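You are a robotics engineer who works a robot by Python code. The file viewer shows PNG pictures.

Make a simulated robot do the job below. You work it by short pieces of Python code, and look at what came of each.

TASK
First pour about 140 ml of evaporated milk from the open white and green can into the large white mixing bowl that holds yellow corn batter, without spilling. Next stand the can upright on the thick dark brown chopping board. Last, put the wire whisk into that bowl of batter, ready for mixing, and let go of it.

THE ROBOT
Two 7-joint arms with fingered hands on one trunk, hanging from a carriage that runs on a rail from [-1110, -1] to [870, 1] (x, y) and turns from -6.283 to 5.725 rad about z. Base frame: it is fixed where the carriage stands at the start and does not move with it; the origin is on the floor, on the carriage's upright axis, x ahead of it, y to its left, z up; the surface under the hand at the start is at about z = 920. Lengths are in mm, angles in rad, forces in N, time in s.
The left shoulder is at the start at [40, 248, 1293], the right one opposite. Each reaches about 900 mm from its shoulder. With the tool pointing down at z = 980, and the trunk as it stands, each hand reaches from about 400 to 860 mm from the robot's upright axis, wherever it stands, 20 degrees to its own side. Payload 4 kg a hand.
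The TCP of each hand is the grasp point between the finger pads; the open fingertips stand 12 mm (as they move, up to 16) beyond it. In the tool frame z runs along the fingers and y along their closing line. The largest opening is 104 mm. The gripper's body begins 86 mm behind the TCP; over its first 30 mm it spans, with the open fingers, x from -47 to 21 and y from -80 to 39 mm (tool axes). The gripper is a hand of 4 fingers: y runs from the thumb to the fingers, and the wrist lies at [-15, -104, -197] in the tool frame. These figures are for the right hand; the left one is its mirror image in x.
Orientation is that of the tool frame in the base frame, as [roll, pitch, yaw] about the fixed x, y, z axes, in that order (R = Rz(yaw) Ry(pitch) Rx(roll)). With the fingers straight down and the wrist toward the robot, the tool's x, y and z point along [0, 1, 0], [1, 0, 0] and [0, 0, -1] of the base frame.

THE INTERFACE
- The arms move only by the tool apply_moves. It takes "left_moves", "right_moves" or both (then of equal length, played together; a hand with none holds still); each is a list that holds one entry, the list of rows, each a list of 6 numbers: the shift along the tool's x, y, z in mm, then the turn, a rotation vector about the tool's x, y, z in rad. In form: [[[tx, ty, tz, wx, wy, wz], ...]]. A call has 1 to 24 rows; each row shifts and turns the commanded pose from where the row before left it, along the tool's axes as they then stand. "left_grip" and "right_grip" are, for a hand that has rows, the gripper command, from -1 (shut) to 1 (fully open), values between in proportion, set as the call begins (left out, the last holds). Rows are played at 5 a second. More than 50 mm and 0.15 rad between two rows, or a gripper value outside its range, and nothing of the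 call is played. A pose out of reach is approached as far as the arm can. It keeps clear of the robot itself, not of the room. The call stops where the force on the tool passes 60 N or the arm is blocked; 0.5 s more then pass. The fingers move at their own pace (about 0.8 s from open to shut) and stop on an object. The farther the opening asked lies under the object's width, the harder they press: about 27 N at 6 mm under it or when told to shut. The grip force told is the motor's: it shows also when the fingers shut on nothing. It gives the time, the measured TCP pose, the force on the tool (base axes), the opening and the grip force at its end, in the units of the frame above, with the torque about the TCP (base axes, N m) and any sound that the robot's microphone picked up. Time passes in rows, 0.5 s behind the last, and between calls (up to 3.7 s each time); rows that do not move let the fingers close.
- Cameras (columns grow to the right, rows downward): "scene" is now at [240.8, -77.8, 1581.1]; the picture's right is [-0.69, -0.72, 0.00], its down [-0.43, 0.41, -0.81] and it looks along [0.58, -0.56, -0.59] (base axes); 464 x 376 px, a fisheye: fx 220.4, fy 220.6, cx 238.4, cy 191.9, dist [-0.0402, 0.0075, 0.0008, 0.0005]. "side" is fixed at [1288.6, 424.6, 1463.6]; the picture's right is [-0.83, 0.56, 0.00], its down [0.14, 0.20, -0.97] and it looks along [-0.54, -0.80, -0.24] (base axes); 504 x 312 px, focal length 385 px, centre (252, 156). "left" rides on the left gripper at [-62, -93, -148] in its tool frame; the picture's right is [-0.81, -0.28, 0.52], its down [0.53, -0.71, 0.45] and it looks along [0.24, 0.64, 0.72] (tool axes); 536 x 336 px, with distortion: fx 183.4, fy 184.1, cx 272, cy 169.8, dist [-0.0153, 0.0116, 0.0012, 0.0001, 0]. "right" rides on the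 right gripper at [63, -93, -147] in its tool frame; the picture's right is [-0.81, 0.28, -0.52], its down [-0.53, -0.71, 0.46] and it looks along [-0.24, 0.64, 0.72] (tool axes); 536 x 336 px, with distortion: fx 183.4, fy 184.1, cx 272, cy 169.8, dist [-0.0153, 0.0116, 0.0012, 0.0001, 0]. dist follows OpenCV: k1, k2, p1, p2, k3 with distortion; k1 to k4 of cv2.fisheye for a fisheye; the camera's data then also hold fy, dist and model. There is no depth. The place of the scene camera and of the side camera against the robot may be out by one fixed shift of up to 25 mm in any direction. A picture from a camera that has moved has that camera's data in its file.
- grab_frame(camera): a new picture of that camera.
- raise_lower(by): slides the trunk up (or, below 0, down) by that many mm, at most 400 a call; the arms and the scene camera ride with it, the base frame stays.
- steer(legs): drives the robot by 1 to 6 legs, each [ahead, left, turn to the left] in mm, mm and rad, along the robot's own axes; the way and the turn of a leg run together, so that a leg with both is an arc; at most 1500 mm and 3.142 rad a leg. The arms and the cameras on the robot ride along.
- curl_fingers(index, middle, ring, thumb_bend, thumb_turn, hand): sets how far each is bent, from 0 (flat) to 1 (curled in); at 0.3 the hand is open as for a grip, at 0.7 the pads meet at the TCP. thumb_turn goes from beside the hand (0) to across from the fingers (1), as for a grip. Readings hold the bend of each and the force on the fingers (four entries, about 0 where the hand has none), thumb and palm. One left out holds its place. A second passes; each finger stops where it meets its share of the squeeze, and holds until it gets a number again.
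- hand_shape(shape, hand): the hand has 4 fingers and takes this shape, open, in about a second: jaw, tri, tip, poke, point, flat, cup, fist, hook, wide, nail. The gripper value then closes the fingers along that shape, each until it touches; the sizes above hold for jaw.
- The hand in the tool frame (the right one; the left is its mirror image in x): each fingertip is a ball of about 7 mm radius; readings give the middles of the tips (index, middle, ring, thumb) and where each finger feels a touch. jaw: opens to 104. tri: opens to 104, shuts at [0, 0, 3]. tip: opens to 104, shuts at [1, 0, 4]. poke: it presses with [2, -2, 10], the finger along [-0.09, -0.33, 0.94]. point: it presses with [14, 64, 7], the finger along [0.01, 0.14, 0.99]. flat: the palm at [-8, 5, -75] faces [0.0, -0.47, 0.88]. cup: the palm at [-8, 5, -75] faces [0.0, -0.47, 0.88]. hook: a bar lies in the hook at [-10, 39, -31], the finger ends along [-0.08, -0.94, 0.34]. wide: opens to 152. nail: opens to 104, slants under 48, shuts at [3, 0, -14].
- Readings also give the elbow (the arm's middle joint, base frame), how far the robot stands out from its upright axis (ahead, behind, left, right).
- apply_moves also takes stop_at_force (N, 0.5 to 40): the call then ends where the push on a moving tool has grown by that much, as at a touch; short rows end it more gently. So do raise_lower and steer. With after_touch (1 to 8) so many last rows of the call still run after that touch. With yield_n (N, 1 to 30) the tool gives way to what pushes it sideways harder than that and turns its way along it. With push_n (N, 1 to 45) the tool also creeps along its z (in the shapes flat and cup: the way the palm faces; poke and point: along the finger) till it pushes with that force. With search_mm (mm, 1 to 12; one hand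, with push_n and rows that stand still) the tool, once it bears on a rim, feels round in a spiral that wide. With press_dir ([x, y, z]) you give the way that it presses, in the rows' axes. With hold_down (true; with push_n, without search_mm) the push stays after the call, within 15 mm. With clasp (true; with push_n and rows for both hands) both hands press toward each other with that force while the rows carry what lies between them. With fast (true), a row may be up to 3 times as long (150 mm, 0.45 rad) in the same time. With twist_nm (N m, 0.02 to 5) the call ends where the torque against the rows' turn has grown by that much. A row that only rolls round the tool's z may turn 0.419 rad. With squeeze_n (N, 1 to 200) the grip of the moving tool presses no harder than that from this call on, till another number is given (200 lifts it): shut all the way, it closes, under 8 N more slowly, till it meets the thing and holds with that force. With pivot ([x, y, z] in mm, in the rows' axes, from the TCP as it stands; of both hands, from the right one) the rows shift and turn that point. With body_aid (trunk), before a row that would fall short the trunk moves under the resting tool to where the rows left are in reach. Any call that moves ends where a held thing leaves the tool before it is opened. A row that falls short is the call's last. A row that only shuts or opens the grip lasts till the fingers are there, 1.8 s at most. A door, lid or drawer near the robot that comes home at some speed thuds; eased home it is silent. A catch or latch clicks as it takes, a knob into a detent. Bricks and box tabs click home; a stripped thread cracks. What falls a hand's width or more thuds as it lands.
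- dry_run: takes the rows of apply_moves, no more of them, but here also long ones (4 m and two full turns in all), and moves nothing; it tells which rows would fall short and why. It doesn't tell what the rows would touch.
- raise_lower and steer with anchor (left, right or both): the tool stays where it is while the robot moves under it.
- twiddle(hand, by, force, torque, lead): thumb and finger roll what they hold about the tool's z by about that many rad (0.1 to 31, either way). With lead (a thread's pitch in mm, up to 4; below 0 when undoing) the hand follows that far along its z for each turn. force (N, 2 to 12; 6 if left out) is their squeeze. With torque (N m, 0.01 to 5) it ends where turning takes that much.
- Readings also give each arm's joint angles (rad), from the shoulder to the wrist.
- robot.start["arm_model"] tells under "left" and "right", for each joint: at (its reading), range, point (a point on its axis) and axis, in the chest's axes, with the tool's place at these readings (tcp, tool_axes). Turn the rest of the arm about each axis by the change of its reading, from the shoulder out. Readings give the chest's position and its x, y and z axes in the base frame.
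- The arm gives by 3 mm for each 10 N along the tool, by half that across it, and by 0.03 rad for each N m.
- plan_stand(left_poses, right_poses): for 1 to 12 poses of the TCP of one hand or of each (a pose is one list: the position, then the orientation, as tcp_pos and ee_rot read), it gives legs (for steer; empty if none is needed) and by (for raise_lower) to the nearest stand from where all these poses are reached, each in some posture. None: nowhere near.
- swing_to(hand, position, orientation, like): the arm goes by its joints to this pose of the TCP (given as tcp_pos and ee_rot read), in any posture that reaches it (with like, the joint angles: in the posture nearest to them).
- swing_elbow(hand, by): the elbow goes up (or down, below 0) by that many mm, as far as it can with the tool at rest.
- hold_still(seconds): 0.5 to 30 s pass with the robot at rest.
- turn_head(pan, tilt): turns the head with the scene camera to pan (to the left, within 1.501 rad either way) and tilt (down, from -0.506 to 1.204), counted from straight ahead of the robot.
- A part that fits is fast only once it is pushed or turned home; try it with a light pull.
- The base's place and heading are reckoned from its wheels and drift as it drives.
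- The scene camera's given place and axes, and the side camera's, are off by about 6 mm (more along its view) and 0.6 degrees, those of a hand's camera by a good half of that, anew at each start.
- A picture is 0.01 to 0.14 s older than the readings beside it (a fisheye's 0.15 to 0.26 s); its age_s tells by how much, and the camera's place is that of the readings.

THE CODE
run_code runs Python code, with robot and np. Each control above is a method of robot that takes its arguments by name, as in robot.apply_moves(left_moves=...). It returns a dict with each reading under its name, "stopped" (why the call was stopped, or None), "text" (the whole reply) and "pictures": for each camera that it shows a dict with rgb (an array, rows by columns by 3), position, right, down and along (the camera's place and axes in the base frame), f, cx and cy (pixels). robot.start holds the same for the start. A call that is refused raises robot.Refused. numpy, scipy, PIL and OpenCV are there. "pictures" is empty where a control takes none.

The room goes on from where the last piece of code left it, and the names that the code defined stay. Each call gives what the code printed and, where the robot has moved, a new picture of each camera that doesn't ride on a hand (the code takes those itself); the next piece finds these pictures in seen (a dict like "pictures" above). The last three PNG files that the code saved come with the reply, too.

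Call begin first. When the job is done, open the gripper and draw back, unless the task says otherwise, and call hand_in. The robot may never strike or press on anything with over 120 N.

Request:
begin()

```text
The code runs in /workdir/runs/start0.
clock: 0.0
left_tcp_pos: [636.7, 18.1, 1501.3]
left_ee_rot: [-3.141, 0.0, 1.572]
left_ft_force: [-1.0, -0.7, 0.6]
left_ft_torque: [0.05, -0.01, 0.0]
left_width: 103.7
left_finger_force: 0.1
left_shape: jaw
left_bend: [0.3, 0.3, 0.3, 0.3, 0.97]
left_finger forces: [0.0, 0.0, 0.1, 0.0, 0.0, 0.0]
left_fingertips: [[-5.3, 58.2, 3.5], [11.3, 59.0, 3.8], [26.6, 59.8, 0.2], [0.1, -58.4, 1.5]]
left_joint angles: [2.046, -0.216, -0.513, 0.45, 0.483, -1.805, 0.426]
left_elbow: [308.2, 164.2, 1461.1]
right_tcp_pos: [454.3, -472.1, 1385.9]
right_ee_rot: [-3.14, 0.0, 1.571]
right_ft_force: [-0.1, 0.1, 0.9]
right_ft_torque: [-0.02, -0.01, -0.03]
right_width: 103.8
right_finger_force: 0.0
right_shape: jaw
right_bend: [0.3, 0.3, 0.3, 0.3, 0.97]
right_finger forces: [0.0, 0.1, 0.1, 0.0, 0.0, 0.1]
right_fingertips: [[6.3, 58.5, 2.5], [-10.8, 58.9, 3.6], [-29.1, 59.1, -0.4], [-0.5, -58.9, 1.8]]
right_joint angles: [1.265, 1.155, -0.25, 1.723, 1.271, -2.011, 0.264]
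right_elbow: [184.0, -540.0, 1278.3]
trunk travel left (down, up): [-415.0, 348.0]
robot x, y, heading: [-1.4, 0.0, -0.003]
stands out: [712.0, 94.0, 315.0, 616.0]
chest position: [-0.3, 1.2, 1292.5]
chest axes: [[1.0, 0.0, 0.0], [0.0, 1.0, 0.0], [0.0, 0.0, 1.0]]
head pan, tilt: [-0.766, 0.634]
at 0 s; pictures: scene, side
```

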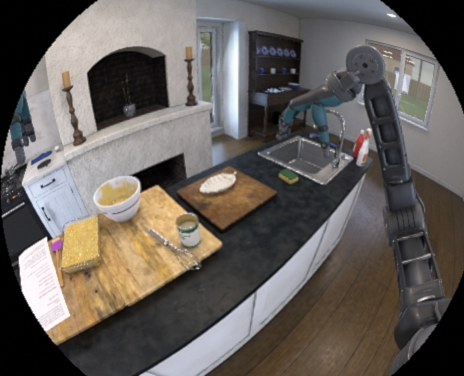

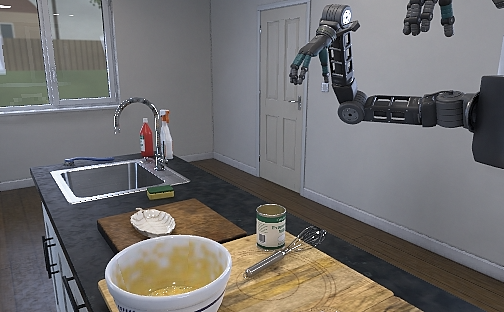

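```python
from PIL import Image
import cv2, json
print(robot.start.keys())
for k,v in robot.start['pictures'].items():
    print(k, {a:(b if a!='rgb' else b.shape) for a,b in v.items()})
print(robot.start['arm_model'])
def save(p,name,s=3,box=None):
    im=Image.fromarray(p['rgb'] if isinstance(p,dict) else p)
    if box: im=im.crop(box)
    im=im.resize((int(im.width*s),int(im.height*s)),Image.LANCZOS); im.save(name)
save(robot.start['pictures']['scene'],'a.png',3)
save(robot.start['pictures']['side'],'b.png',3)
```

```text
dict_keys(['stopped', 'text', 'clock', 'left_tcp_pos', 'left_ee_rot', 'left_ft_force', 'left_ft_torque', 'left_width', 'left_finger_force', 'left_shape', 'left_bend', 'left_finger forces', 'left_fingertips', 'left_joint angles', 'left_elbow', 'right_tcp_pos', 'right_ee_rot', 'right_ft_force', 'right_ft_torque', 'right_width', 'right_finger_force', 'right_shape', 'right_bend', 'right_finger forces', 'right_fingertips', 'right_joint angles', 'right_elbow', 'trunk travel left (down, up)', 'robot x, y, heading', 'stands out', 'chest position', 'chest axes', 'head pan, tilt', 'pictures', 'arm_model'])
scene {'position': array([ 240.8,  -77.8, 1581.1]), 'right': array([-0.6938, -0.7202,  0.    ]), 'down': array([-0.4266,  0.411 , -0.8057]), 'along': array([ 0.5802, -0.559 , -0.5923]), 'f': 220.4, 'cx': 238.4, 'cy': 191.9, 'fy': 220.6, 'dist': array([-0.0402,  0.0075,  0.0008,  0.0005]), 'model': 'fisheye', 'age_s': 0.222, 'rgb': (376, 464, 3)}
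right {'position': array([ 363.5, -408.7, 1532.5]), 'right': array([ 0.2757, -0.8099,  0.5177]), 'down': array([-0.7145, -0.533 , -0.4533]), 'along': array([ 0.6431, -0.2449, -0.7256]), 'f': 183.4, 'cx': 272.0, 'cy': 169.8, 'fy': 184.1, 'dist': array([-0.0153,  0.0116,  0.0012,  0.0001,  0.    ]), 'model': 'radial', 'age_s': 0.035, 'rgb': (336, 536, 3)}
left {'position': array([ 544.8,  -43.6, 1650.2]), 'right': array([-0.2759, -0.8098, -0.5178]), 'down': array([-0.7135,  0.5336, -0.4542]), 'along': array([ 0.6441,  0.2441, -0.725 ]), 'f': 183.4, 'cx': 272.0, 'cy': 169.8, 'fy': 184.1, 'dist': array([-0.0153,  0.0116,  0.0012,  0.0001,  0.    ]), 'model': 'radial', 'age_s': 0.039, 'rgb': (336, 536, 3)}
side {'position': array([1288.6,  424.6, 1463.6]), 'right': array([-0.8289,  0.5595,  0.    ]), 'down': array([ 0.137 ,  0.2029, -0.9696]), 'along': array([-0.5424, -0.8036, -0.2449]), 'f': 384.8, 'cx': 252.0, 'cy': 156.0, 'age_s': 0.028, 'rgb': (312, 504, 3)}
{'left': {'at': [2.04518, -0.2159, -0.5133, 0.45099, 0.48363, -1.80554, 0.42569], 'range': [[-1.15192, 2.96706], [-0.40143, 2.56563], [-2.56563, 2.56563], [0.03491, 2.51327], [-2.86234, 2.86234], [-2.00713, 2.00713], [-3.00197, 3.00197]], 'point': [[40.0, 176.5, 0.0], [40.0, 248.3, 0.0], [124.6, 227.4, 43.4], [306.8, 164.0, 167.2], [396.0, 129.2, 233.8], [531.7, 33.1, 405.5], [564.8, 33.1, 361.6]], 'axis': [[0.0, -1.0, 0.0], [-0.4568, 0.0, 0.8896], [-0.8689, 0.2142, -0.4462], [0.0583, -0.8509, -0.522], [-0.5678, 0.4019, -0.7184], [-0.3302, -0.9106, -0.2484], [-0.6013, 0.0, 0.799]], 'slides': [False, False, False, False, False, False, False], 'tcp': [636.0, 18.1, 208.2], 'tool_axes': [[0.0002, 1.0, 0.0001], [1.0, -0.0002, -0.0006], [-0.0006, 0.0001, -1.0]]}, 'right': {'at': [1.26606, 1.15506, -0.24888, 1.72212, 1.27077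, -2.0101, 0.26389], 'range': [[-1.15192, 2.96706], [-0.40143, 2.56563], [-2.56563, 2.56563], [0.03491, 2.51327], [-2.86234, 2.86234], [-2.00713, 2.00713], [-3.00197, 3.00197]], 'point': [[40.0, -176.5, 0.0], [40.0, -248.3, 0.0], [77.5, -337.3, -11.8], [180.5, -542.1, -12.9], [244.3, -542.9, 84.7], [349.9, -486.4, 291.6], [383.0, -486.4, 247.6]], 'axis': [[0.0, -1.0, 0.0], [-0.3, 0.0, -0.9539], [0.3852, -0.9148, -0.1212], [-0.7719, -0.3914, 0.5009], [0.4419, 0.2361, 0.8654], [0.2084, -0.9654, 0.157], [0.6018, 0.0, -0.7986]], 'slides': [False, False, False, False, False, False, False], 'tcp': [454.4, -471.4, 94.3], 'tool_axes': [[0.0, 1.0, 0.0], [1.0, 0.0, 0.0], [0.0, 0.0, -1.0]]}}
at 0 s; pictures: a.png, b.png
```

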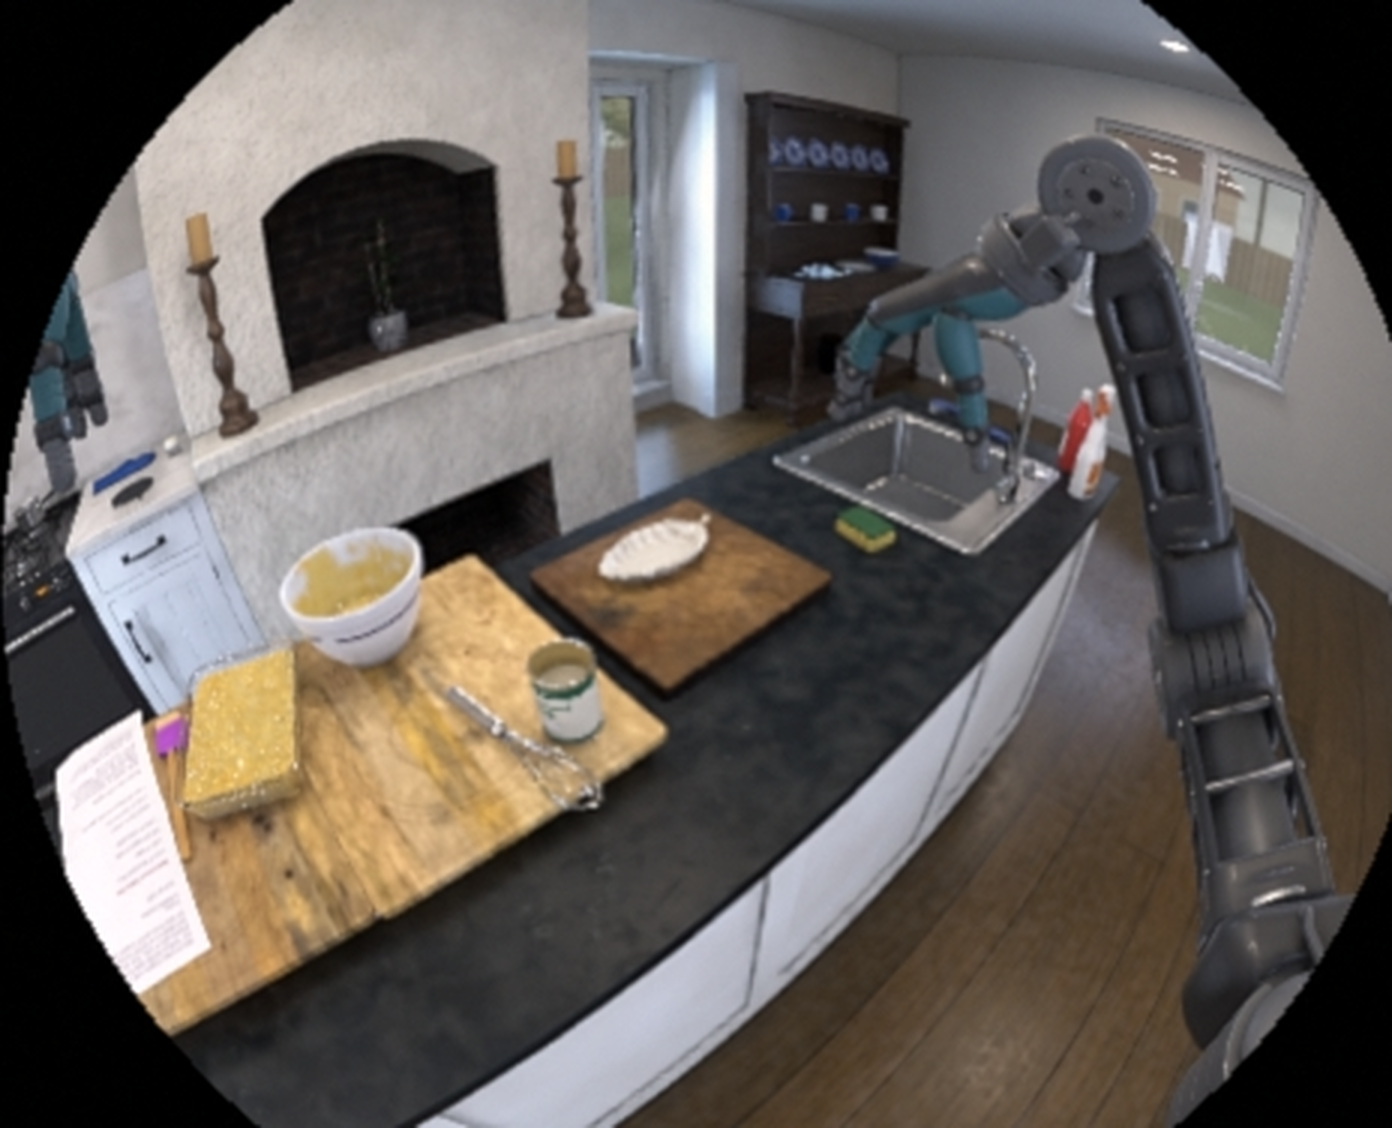

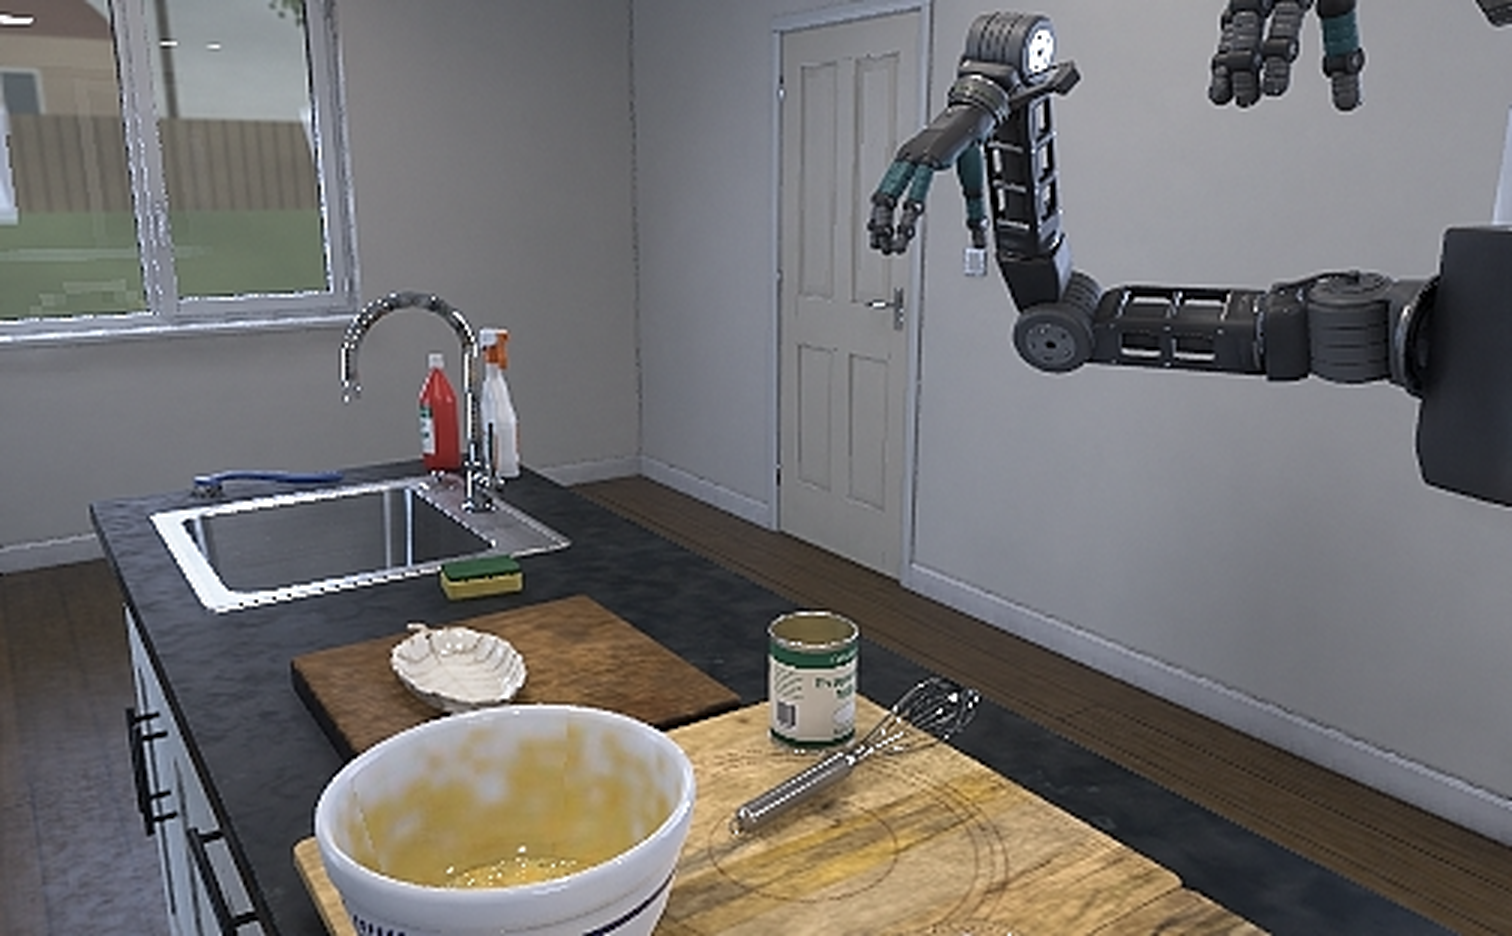

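```python
from scipy.spatial.transform import Rotation as Rot
np.set_printoptions(precision=3,suppress=True,linewidth=150)
def ray(p,u,v):
    f=p['f'];fy=p.get('fy',f)
    K=np.array([[f,0,p['cx']],[0,fy,p['cy']],[0,0,1.]])
    pt=np.array([[[u,v]]],float)
    if p.get('model')=='fisheye': x,y=cv2.fisheye.undistortPoints(pt,K,np.array(p['dist'],float))[0,0]
    elif 'dist' in p: x,y=cv2.undistortPoints(pt,K,np.array(p['dist'],float))[0,0]
    else: x,y=(u-p['cx'])/f,(v-p['cy'])/fy
    d=x*p['right']+y*p['down']+p['along']
    return np.array(p['position'],float),d/np.linalg.norm(d)
def proj(p,P):
    P=np.atleast_2d(np.array(P,float))-p['position']
    C=np.stack([P@p['right'],P@p['down'],P@p['along']],1)
    f=p['f'];fy=p.get('fy',f)
    K=np.array([[f,0,p['cx']],[0,fy,p['cy']],[0,0,1.]])
    if p.get('model')=='fisheye': return cv2.fisheye.projectPoints(C[None],np.zeros(3),np.zeros(3),K,np.array(p['dist'],float))[0][0]
    return cv2.projectPoints(C,np.zeros(3),np.zeros(3),K,np.array(p.get('dist',np.zeros(5)),float))[0][:,0]
def onz(p,u,v,z):
    o,d=ray(p,u,v); return o+d*(z-o[2])/d[2]
def tri(*obs):
    A=np.zeros((3,3));b=np.zeros(3);rs=[ray(*o) for o in obs]
    for o,d in rs:
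        M=np.eye(3)-np.outer(d,d);A+=M;b+=M@o
    X=np.linalg.solve(A,b)
    return X,[round(float(np.linalg.norm(np.cross(X-o,d))),1) for o,d in rs]
P0=robot.start['pictures']
sc,sd=P0['scene'],P0['side']
print('can top',tri((sc,562/3,662/3),(sd,814/3,630/3)))
print('handle end',tri((sc,452/3,693/3),(sd,738/3,825/3)))
print('whisk tip',tri((sc,598/3,802/3),(sd,975/3,693/3)))
print('bowl top',tri((sc,352/3,575/3),(sd,505/3,798/3)))
print('dark corner',tri((sc,829/3,577/3),(sd,586/3,597/3)))
print('dark corner',tri((sc,690/3,499/3),(sd,293/3,661/3)))
print('light corner',tri((sc,474/3,556/3),(sd,297/3,843/3)))
save(P0['left'],'a.png',2.5);save(P0['right'],'b.png',2.5)
```

```text
can top (array([ 728.973, -314.204, 1085.643]), [1.2, 1.2])
handle end (array([ 869.884, -215.339,  994.872]), [3.3, 3.3])
whisk tip (array([ 595.538, -253.117, 1016.778]), [0.1, 0.1])
bowl top (array([1065.147, -170.781, 1102.017]), [2.9, 2.9])
dark corner (array([ 718.139, -789.251,  965.128]), [1.8, 1.8])
dark corner (array([1058.024, -799.046,  961.673]), [0.9, 0.9])
light corner (array([1145.108, -388.927,  987.014]), [2.0, 2.0])
at 0 s; pictures: a.png, b.png
```

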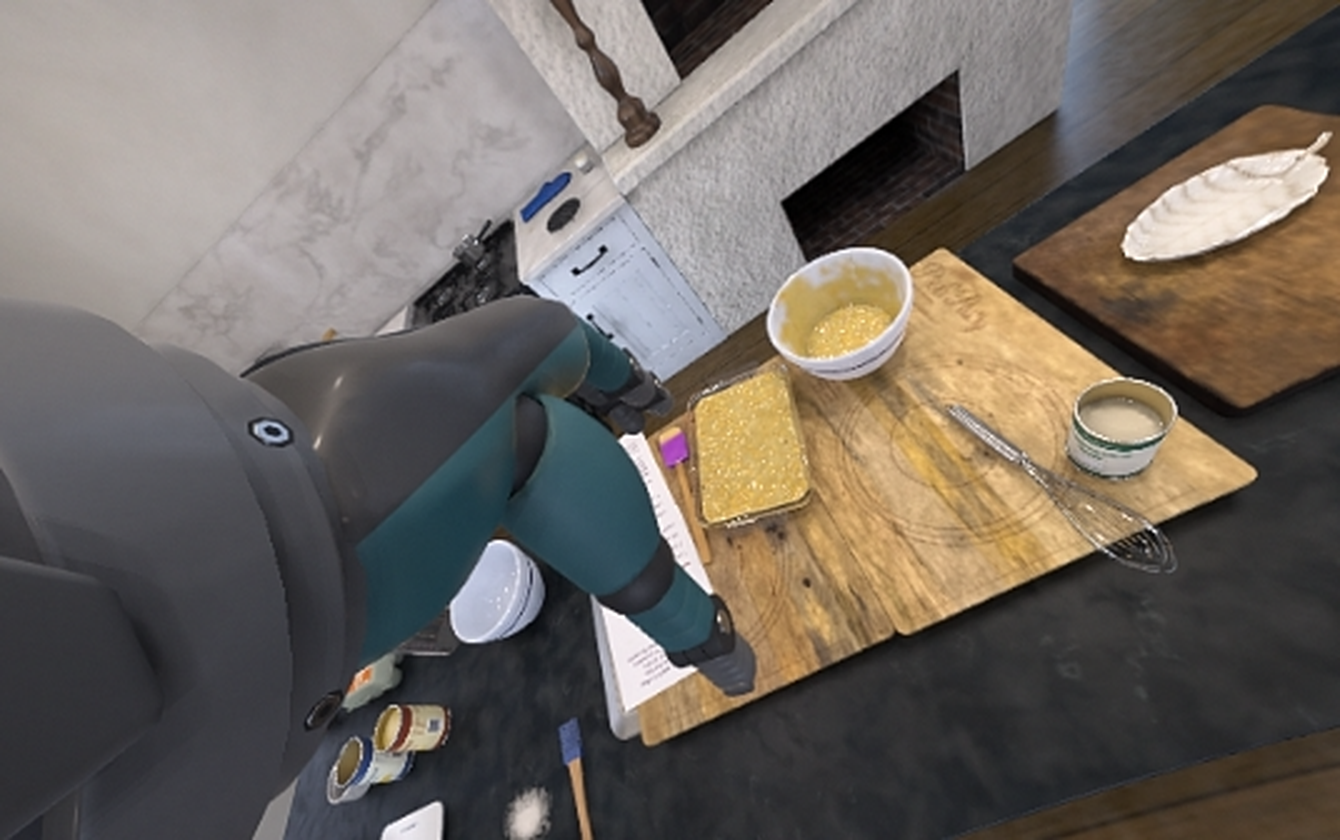

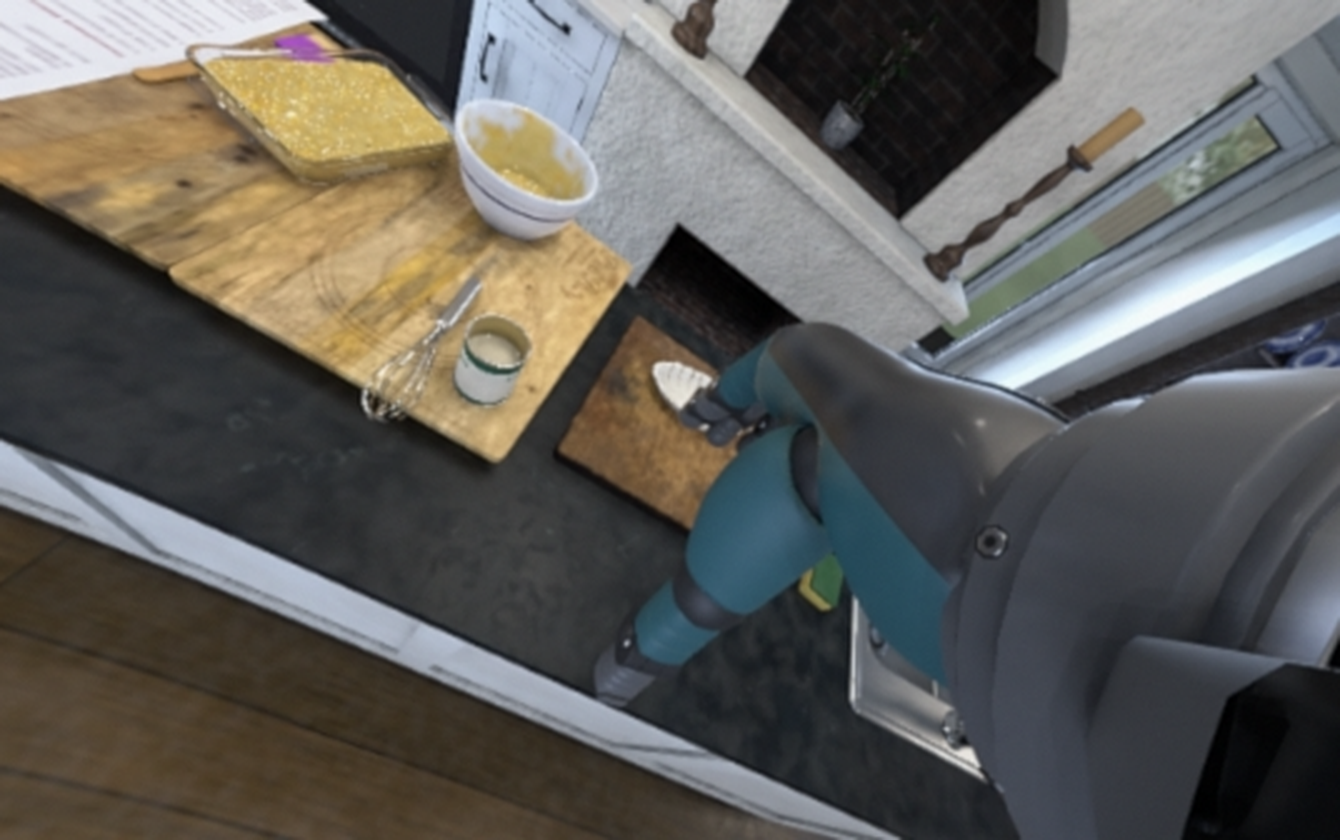

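```python
L0,R0=P0['left'],P0['right']
s=2.5
for nm,l,r in [('can top',(1125,411),(497,339)),('handle end',(951,409),(478,281)),('whisk tip',(1172,565),(375,415)),('bowl',(840,306),(527,152)),('light corner near',(1258,476),(495,463)),('light corner far',(942,248),(631,266)),('dark corner near',(1240,408),(557,450)),('dark far',(1013,262),(638,317)),('notch',(898,631),(170,270))]:
    print(nm,tri((L0,l[0]/s-.5,l[1]/s-.5),(R0,r[0]/s-.5,r[1]/s-.5)))
save(L0,'a.png',6,(290,80,510,250));save(R0,'b.png',6,(120,20,300,200));save(sd,'c.png',6,(220,180,350,300))
```

```text
can top (array([ 733.489, -310.171, 1067.384]), [3.8, 3.8])
handle end (array([ 883.212, -212.56 ,  969.503]), [2.4, 2.4])
whisk tip (array([ 603.853, -253.946, 1000.987]), [2.7, 2.7])
bowl (array([1059.195, -165.068, 1091.418]), [6.5, 6.5])
light corner near (array([ 648.438, -386.728,  957.82 ]), [5.7, 5.7])
light corner far (array([1157.349, -384.522,  964.301]), [6.7, 6.7])
dark corner near (array([ 721.392, -446.194,  938.731]), [3.8, 3.8])
dark far (array([1072.858, -448.607,  935.255]), [4.1, 4.1])
notch (array([658.787,  16.164, 950.185]), [2.2, 2.2])
at 0 s; pictures: a.png, b.png, c.png
```

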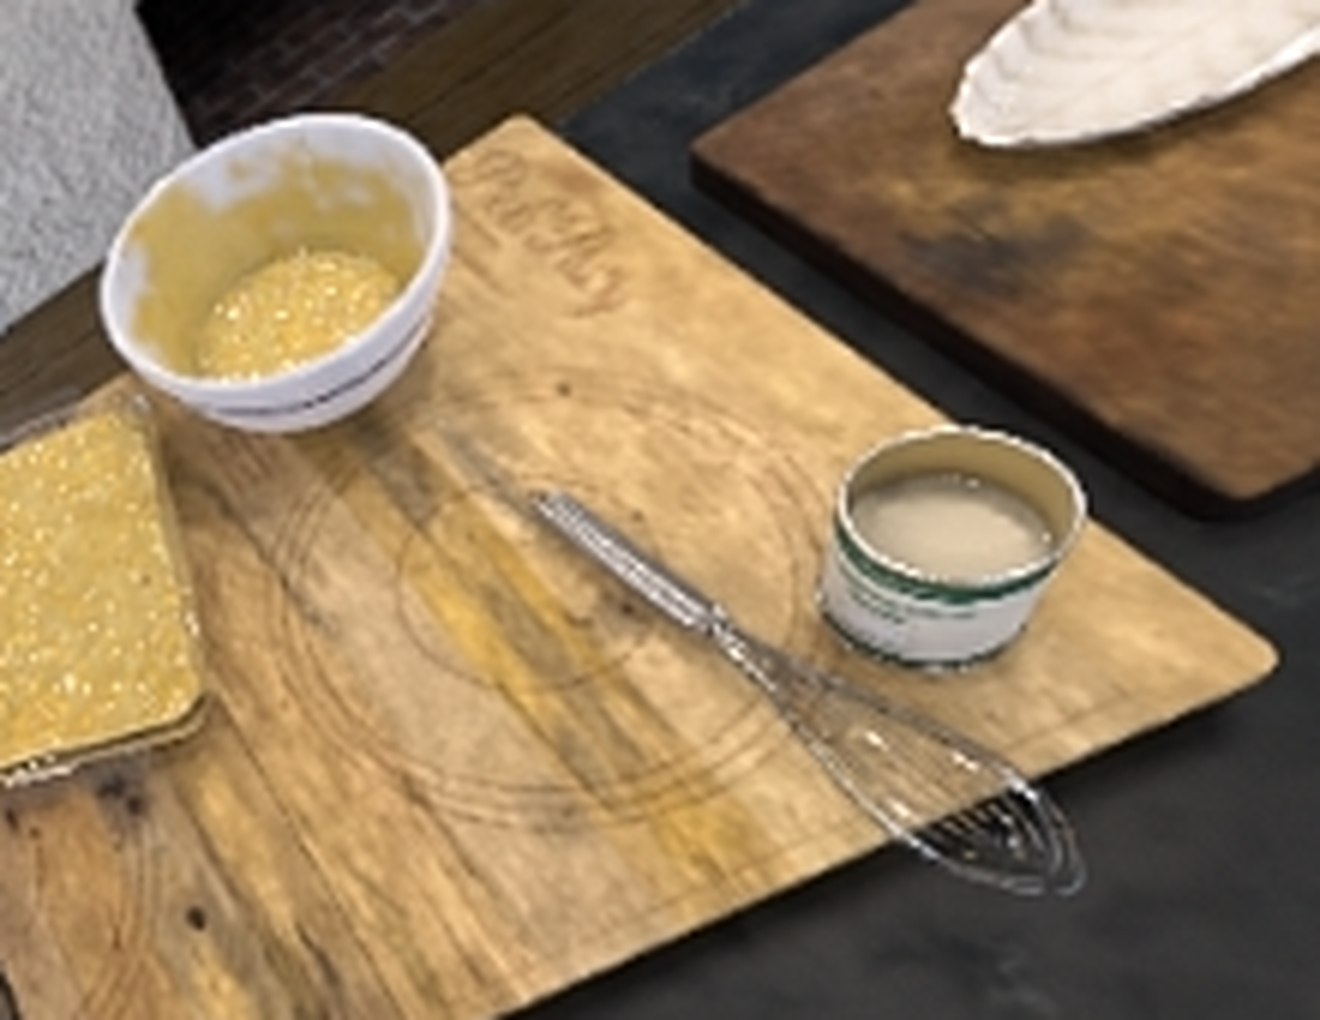

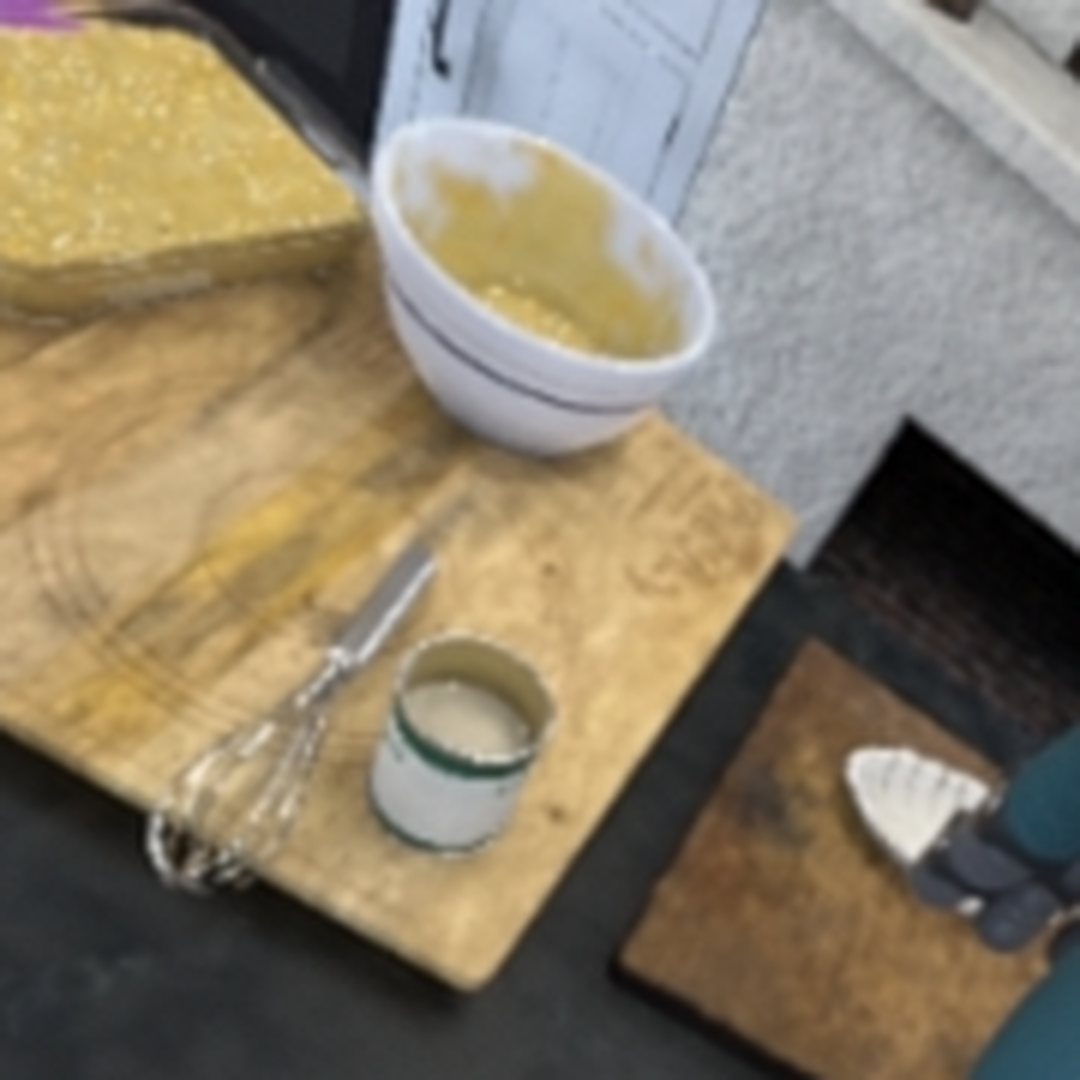

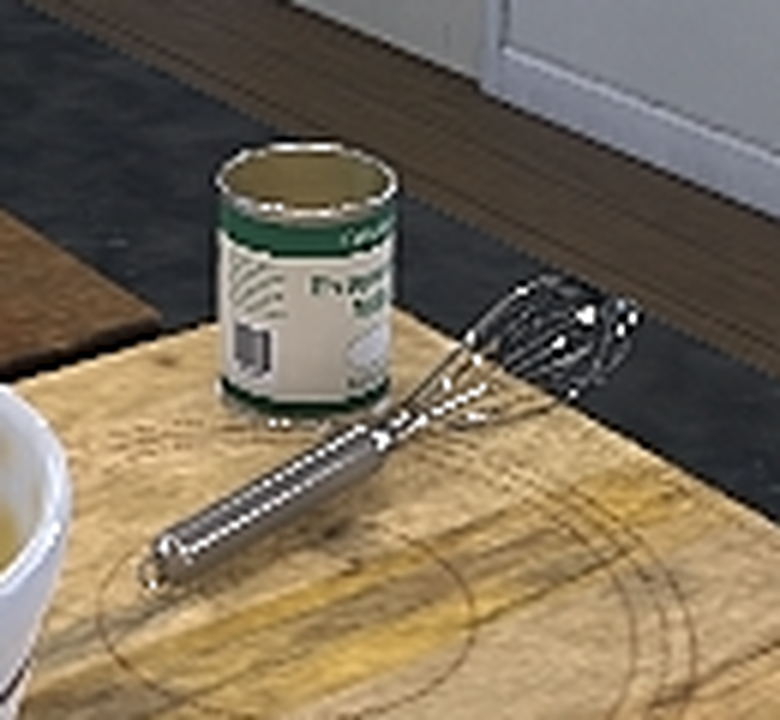

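```python
from scipy.optimize import least_squares
AM=robot.start['arm_model']
def fk(h,q,full=False):
    m=AM[h]; R=np.eye(3); t=np.zeros(3); pts=[]
    for i in range(7):
        a=np.array(m['axis'][i]);a=a/np.linalg.norm(a);p=np.array(m['point'][i])
        pts.append(R@p+t)
        Ri=Rot.from_rotvec(a*(q[i]-m['at'][i])).as_matrix()
        t=t+R@(p-Ri@p); R=R@Ri
    P=R@np.array(m['tcp'])+t; A=R@Rot.from_matrix(np.array(m['tool_axes']).T).as_matrix()
    return (P,A,np.array(pts)) if full else (P,A)
def ik(h,P,A,chest,q0,w=0.5):
    rg=np.array(AM[h]['range']); q0=np.clip(np.array(q0,float),rg[:,0]+.02,rg[:,1]-.02)
    def f(q):
        p,a=fk(h,q); return np.r_[p+chest-P,200*Rot.from_matrix(a@A.T).as_rotvec(),w*(q-q0)]
    r=least_squares(f,q0,bounds=(rg[:,0]+.01,rg[:,1]-.01))
    return r.x,np.linalg.norm(r.fun[:6])
def Rz(a): return Rot.from_euler('z',a,degrees=True).as_matrix()
def Ry(a): return Rot.from_euler('y',a,degrees=True).as_matrix()
def Rx(a): return Rot.from_euler('x',a,degrees=True).as_matrix()
def side_R(head,pitch):
    # right hand, x up; heading of z, pitch down
    B=np.array([[0,0,1.],[0,-1,0],[1,0,0]]).T
    return Rz(head)@Ry(pitch)@B
def eul(A): return Rot.from_matrix(A).as_euler('xyz')
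def mat(e): return Rot.from_euler('xyz',e).as_matrix()
print(side_R(90,90))
for u,v in [(1425/3,480/3),(500,167)]:
    o,d=ray(sd,u,v); print(o+d*(80-o[0])/d[0])
poses=[([733,-312,1022],side_R(75,10)),([1050,-240,1160],side_R(75,10)),([1050,-220,1160],side_R(75,90)),([800,-560,1010],side_R(60,10))]
print(robot.plan_stand(right_poses=[list(p)+list(eul(A)) for p,A in poses]))
for cx in (200,300,400):
  for cz in (1292,1400):
    q=AM['right']['at']
    print(cx,cz)
    for p,A in poses:
        q,e=ik('right',np.array(p,float),A,np.array([cx,0,cz]),q); print(q,round(e,1),fk('right',q,True)[2][3]+[cx,0,cz])
```

```text
[[ 0.  1.  0.]
 [ 1. -0.  0.]
 [ 0.  0. -1.]]
[  80.    -140.15  1161.872]
[  80.     -67.996 1156.446]
{'stopped': None, 'text': 'legs: [[374.2, 0.3, 0.0]]\nby: 0.0', 'legs': [[374.2, 0.3, 0.0]], 'by': 0.0, 'pictures': {}}
200 1292
[ 0.039  0.13   0.523  1.753  1.406 -1.221  0.25 ] 0.0 [ 279.132 -305.682  973.566]
[ 1.308  0.2    0.278  0.183  1.236 -0.883 -0.095] 4.7 [ 553.118 -321.085 1238.301]
[ 1.577 -0.001 -0.636  0.182  0.39  -1.048  0.422] 21.5 [ 564.296 -229.866 1318.792]
[ 0.52   0.396  0.893  0.979  1.244 -1.348 -0.045] 0.0 [ 400.878 -395.552 1049.804]
200 1400
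[ 0.024  0.128  0.492  1.463  1.531 -1.157 -0.072] 0.0 [ 274.908 -304.216 1080.815]
[ 1.153  0.21  -0.033  0.182  1.69  -0.772 -0.278] 23.5 [ 542.686 -315.057 1299.256]
[ 1.439  0.017 -0.897  0.182  0.594 -0.893  0.494] 21.1 [ 564.546 -229.937 1376.365]
[ 0.625  0.628  0.481  0.271  1.762 -1.201 -0.536] 0.0 [ 410.743 -450.416 1209.685]
300 1292
[-0.116 -0.076  0.735  2.009  1.405 -1.439  0.221] 0.0 [ 324.861 -244.436  966.455]
[ 0.769  0.042  0.397  1.217  0.975 -1.169  0.371] 0.0 [ 585.514 -273.742 1079.163]
[ 1.143  0.128 -0.332  1.09   0.116 -1.588  0.441] 0.0 [ 646.091 -279.686 1184.536]
[ 0.49   0.212  1.247  1.319  1.042 -1.676 -0.018] 0.0 [ 494.854 -345.165 1022.073]
300 1400
[-0.171 -0.042  0.676  1.72   1.505 -1.331 -0.082] 0.0 [ 308.164 -254.121 1075.691]
[ 0.689  0.064  0.394  1.023  1.141 -1.056  0.109] 0.0 [ 567.258 -280.881 1168.664]
[ 0.955  0.12  -0.316  1.104  0.059 -1.424  0.463] 0.0 [ 620.872 -277.782 1237.314]
[ 0.39   0.3    1.196  0.953  1.178 -1.518 -0.292] 0.0 [ 465.048 -371.703 1125.486]
400 1292
[ 1.934  2.29  -2.556  2.201  2.852 -0.527 -0.603] 5.2 [ 261.295 -503.653 1196.686]
[ 1.074  1.185 -1.255  1.684  2.852 -0.172 -0.037] 0.0 [ 575.796 -537.897 1229.398]
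[ 1.813  0.762 -1.722  1.62   1.154 -1.306  1.186] 0.0 [ 689.351 -450.312 1348.936]
[ 1.329  1.784 -2.168  1.524  0.728  0.923  2.064] 0.0 [ 393.456 -570.822 1285.748]
400 1400
[ 0.113  1.523 -1.301  1.887  1.007  0.913  1.382] 0.0 [ 453.306 -570.99  1356.175]
[ 1.097  1.094 -1.537  1.526  0.722  0.311  2.054] 0.0 [ 597.38  -522.412 1320.501]
[ 1.672  0.757 -1.818  1.631  1.002 -1.158  1.313] 0.0 [ 695.793 -449.425 1418.566]
[ 0.934  1.415 -2.171  1.201  1.127  1.214  1.849] 0.0 [ 490.399 -564.885 1341.179]
at 0 s; pictures: scene, side
```

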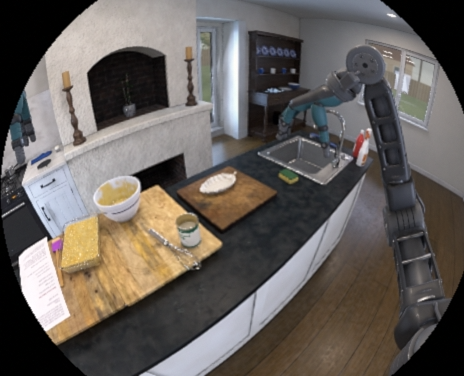

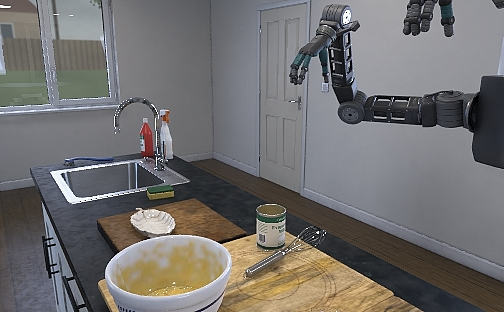

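```python
S={}
def upd(r):
    S.update({k:v for k,v in r.items() if k not in('pictures',)}); return r
def brief(h=None):
    for hh in ([h] if h else ['left','right']):
        print(hh,'pos',S[hh+'_tcp_pos'],'rot',S[hh+'_ee_rot'],'F',S[hh+'_ft_force'],'T',S[hh+'_ft_torque'],'w',S[hh+'_width'],'ff',S[hh+'_finger_force'],'q',S[hh+'_joint angles'],'elb',S[hh+'_elbow'])
    print('stopped',S['stopped'],'chest',S['chest position'],'t',S['clock'])
r=upd(robot.raise_lower(by=90)); 
r=upd(robot.steer(legs=[[330,0,0]])); print(r['text'])
for i in range(3):
    r=upd(robot.hold_still(seconds=10)); print(r['right_ft_force'],r['right_ft_torque'],r['left_ft_force'])
print(r['text'])
r=upd(robot.turn_head(pan=-0.5,tilt=1.0))
```

```text
clock: 4.0
left_tcp_pos: [967.1, 17.1, 1591.5]
left_ee_rot: [-3.141, 0.0, 1.572]
left_ft_force: [0.5, -0.5, 0.2]
left_ft_torque: [0.01, 0.03, 0.02]
left_width: 103.7
left_finger_force: 0.1
left_shape: jaw
left_bend: [0.3, 0.3, 0.3, 0.3, 0.97]
left_finger forces: [0.1, 0.0, 0.0, 0.0, 0.0, 0.0]
left_fingertips: [[-5.3, 58.2, 3.5], [11.3, 59.0, 3.8], [26.6, 59.8, 0.2], [0.1, -58.4, 1.5]]
left_joint angles: [2.047, -0.215, -0.522, 0.449, 0.492, -1.803, 0.428]
left_elbow: [635.8, 161.5, 1549.7]
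right_tcp_pos: [783.7, -472.1, 1476.1]
right_ee_rot: [-3.14, 0.0, 1.571]
right_ft_force: [-0.4, 0.4, 0.2]
right_ft_torque: [0.01, 0.02, 0.0]
right_width: 103.8
right_finger_force: 0.0
right_shape: jaw
right_bend: [0.3, 0.3, 0.3, 0.3, 0.97]
right_finger forces: [0.1, 0.0, 0.0, 0.0, 0.0, 0.1]
right_fingertips: [[6.3, 58.5, 2.5], [-10.8, 58.9, 3.6], [-29.1, 59.1, -0.4], [-0.5, -58.9, 1.8]]
right_joint angles: [1.264, 1.155, -0.246, 1.723, 1.271, -2.011, 0.264]
right_elbow: [509.1, -542.5, 1368.3]
trunk travel left (down, up): [-505.0, 258.0]
robot x, y, heading: [328.6, -1.9, 0.001]
stands out: [712.0, 94.0, 315.0, 616.0]
chest position: [330.1, -0.3, 1382.5]
chest axes: [[1.0, 0.0, 0.0001], [0.0, 1.0, 0.0], [-0.0001, 0.0, 1.0]]
head pan, tilt: [-0.766, 0.634]
[0.6, -0.1, -0.6] [0.0, -0.04, -0.03] [0.2, 0.7, 0.1]
[-0.5, 0.2, 0.2] [0.01, 0.0, 0.02] [0.2, -0.4, -0.6]
[0.6, 0.0, 0.4] [-0.03, -0.03, 0.03] [-0.1, -0.5, 0.2]
clock: 34.0
left_tcp_pos: [967.3, 18.1, 1590.5]
left_ee_rot: [-3.141, 0.0, 1.572]
left_ft_force: [-0.1, -0.5, 0.2]
left_mean force: [0.01, 0.01, -0.03]
left_ft_torque: [-0.01, -0.02, -0.04]
left_width: 103.7
left_finger_force: 0.1
left_shape: jaw
left_bend: [0.3, 0.3, 0.3, 0.3, 0.97]
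left_finger forces: [0.0, 0.0, 0.0, 0.1, 0.0, 0.0]
left_fingertips: [[-5.3, 58.2, 3.5], [11.3, 59.0, 3.8], [26.6, 59.8, 0.2], [0.1, -58.4, 1.5]]
left_joint angles: [2.047, -0.215, -0.522, 0.449, 0.492, -1.803, 0.428]
left_elbow: [638.1, 163.9, 1552.1]
right_tcp_pos: [784.2, -472.1, 1476.0]
right_ee_rot: [-3.14, 0.0, 1.571]
right_ft_force: [0.6, 0.0, 0.4]
right_mean force: [-0.04, -0.14, 0.02]
right_ft_torque: [-0.03, -0.03, 0.03]
right_width: 103.8
right_finger_force: 0.1
right_shape: jaw
right_bend: [0.3, 0.3, 0.3, 0.3, 0.97]
right_finger forces: [0.0, 0.1, 0.1, 0.0, 0.0, 0.1]
right_fingertips: [[6.3, 58.5, 2.5], [-10.8, 58.9, 3.6], [-29.1, 59.1, -0.4], [-0.5, -58.9, 1.8]]
right_joint angles: [1.264, 1.155, -0.246, 1.723, 1.271, -2.011, 0.264]
right_elbow: [513.2, -543.4, 1369.4]
trunk travel left (down, up): [-505.0, 258.0]
robot x, y, heading: [332.5, -1.8, -0.001]
stands out: [712.0, 94.0, 315.0, 616.0]
chest position: [330.6, -0.3, 1382.5]
chest axes: [[1.0, 0.0, 0.0], [0.0, 1.0, 0.0], [0.0, 0.0, 1.0]]
head pan, tilt: [-0.766, 0.634]
at 35 s; pictures: scene, side
```

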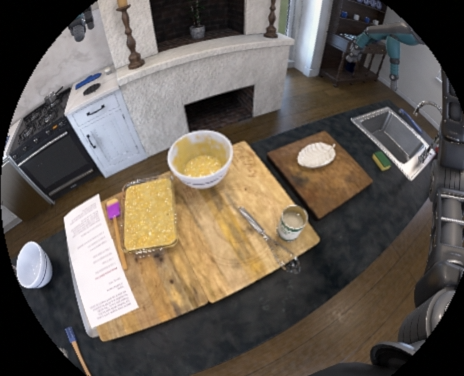

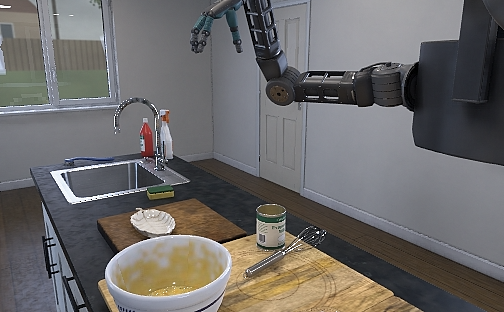

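```python
def pose(h): return np.array(S[h+'_tcp_pos'],float),mat(S[h+'_ee_rot'])
def rows_between(P,A,P2,A2,step=30,astep=0.1,n=None):
    rv=Rot.from_matrix(A.T@A2).as_rotvec()
    if n is None: n=int(max(1,np.ceil(np.linalg.norm(P2-P)/step),np.ceil(np.linalg.norm(rv)/astep)))
    rows=[];Ac=A.copy()
    for i in range(n):
        rows.append([float(x) for x in np.r_[Ac.T@((P2-P)/n),rv/n]]); Ac=Ac@Rot.from_rotvec(rv/n).as_matrix()
    return rows
def play(h,rows,**kw):
    r=None
    for i in range(0,len(rows),24):
        r=upd(robot.apply_moves(**{h+'_moves':[rows[i:i+24]]},**kw))
        if r['stopped']: print('STOPPED',r['stopped']); break
    return r
def goto(h,P2,A2=None,step=30,astep=0.1,**kw):
    P,A=pose(h); A2=A if A2 is None else A2; P2=np.array(P2,float)
    r=play(h,rows_between(P,A,P2,A2,step,astep),**kw)
    P,A=pose(h); print(h,'at',P,'err',P-P2,round(float(np.linalg.norm(Rot.from_matrix(A.T@A2).as_rotvec())),3),'F',S[h+'_ft_force'])
    return r
def dry(h,P2,A2,step=40,astep=0.14):
    P,A=pose(h); rows=rows_between(P,A,np.array(P2,float),A2,step,astep)
    if len(rows)>24: rows=rows_between(P,A,np.array(P2,float),A2,n=24)
    print(robot.dry_run(**{h+'_moves':[rows]})['text'])
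def grab(c):
    r=robot.grab_frame(camera=c); return r['pictures'][c]
def weigh(h='right',n=1,sec=30):
    v=[]
    for i in range(n):
        r=upd(robot.hold_still(seconds=sec)); v.append(r[h+'_mean force'])
    v=np.array(v); print('Fz',v[:,2],'mean',v.mean(0)); return v.mean(0)
weigh('right',6)
CAM={h:dict(off=pose(h)[1].T@(g['position']-pose(h)[0]),R=pose(h)[1].T@np.array([g['right'],g['down'],g['along']]).T) for h in('left','right') for g in [grab(h)]}
print(CAM)
DOWN=side_R(90,90)
g=grab('left');save(g,'a.png',2.5);L1=g
dry('left',[800,-60,1250],DOWN)
```

```text
Fz [ 0.04 -0.05 -0.06  0.04  0.    0.01] mean [ 0.017  0.007 -0.003]
{'left': {'off': array([ -62.088,  -93.163, -148.845]), 'R': array([[-0.81 ,  0.534,  0.242],
       [-0.277, -0.713,  0.645],
       [ 0.517,  0.455,  0.725]])}, 'right': {'off': array([  63.119,  -91.821, -146.954]), 'R': array([[-0.811, -0.533, -0.243],
       [ 0.275, -0.713,  0.645],
       [-0.517,  0.456,  0.724]])}}
every row is in reach
left fingertips at the last pose, as now bent (base frame): [[856.0, -66.0, 1247.0], [858.0, -49.0, 1246.0], [859.0, -32.0, 1250.0], [740.0, -60.0, 1248.0]]
at 215 s; pictures: scene, side, a.png
```

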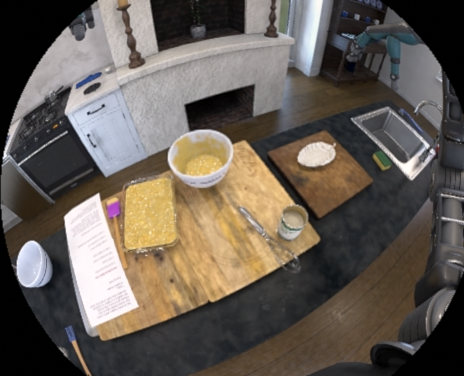

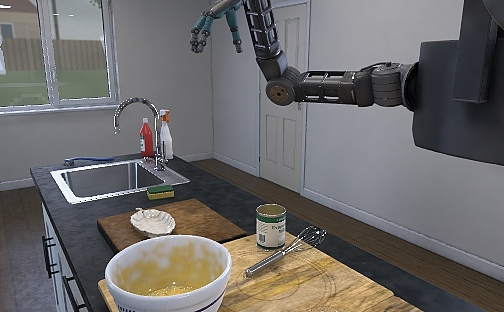

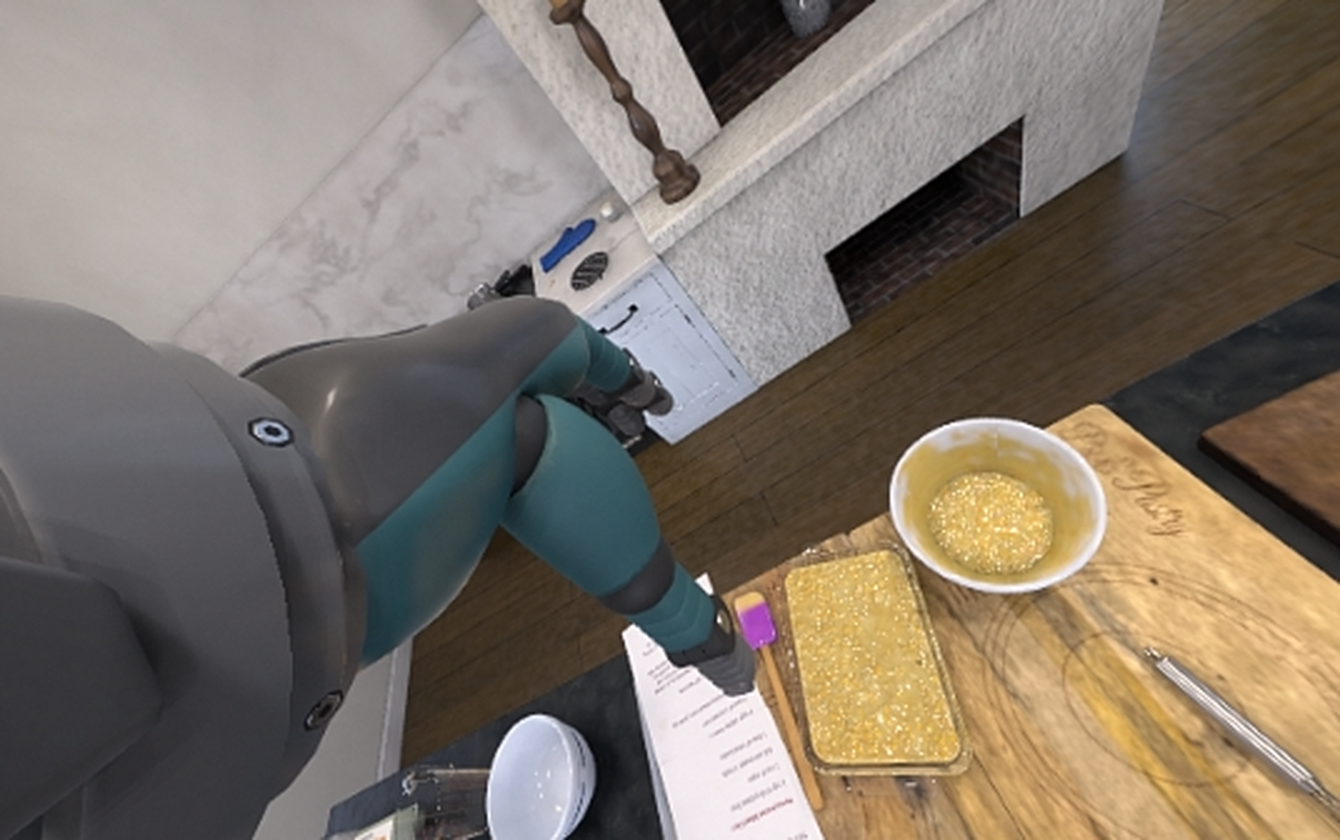

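```python
goto('left',[900,-60,1300],DOWN); L2=grab('left'); save(L2,'a.png',2.5)
goto('left',[720,-140,1180],DOWN); L3=grab('left'); save(L3,'b.png',2.5)
brief('left')
```

```text
left at [ 899.8  -58.3 1301.6] err [-0.2  1.7  1.6] 0.001 F [0.8, 0.0, 0.4]
left at [ 718.6 -141.  1177.8] err [-1.4 -1.  -2.2] 0.001 F [0.2, 0.6, -0.3]
left pos [718.6, -141.0, 1177.8] rot [-3.141, 0.0, 1.572] F [0.2, 0.6, -0.3] T [0.0, -0.02, -0.02] w 103.5 ff 0.1 q [1.489, -0.002, -1.548, 1.887, 0.873, -1.796, 1.796] elb [696.2, 218.0, 1361.4]
stopped None chest [331.1, 0.5, 1387.4] t 220.0
at 220 s; pictures: scene, side, a.png, b.png
```

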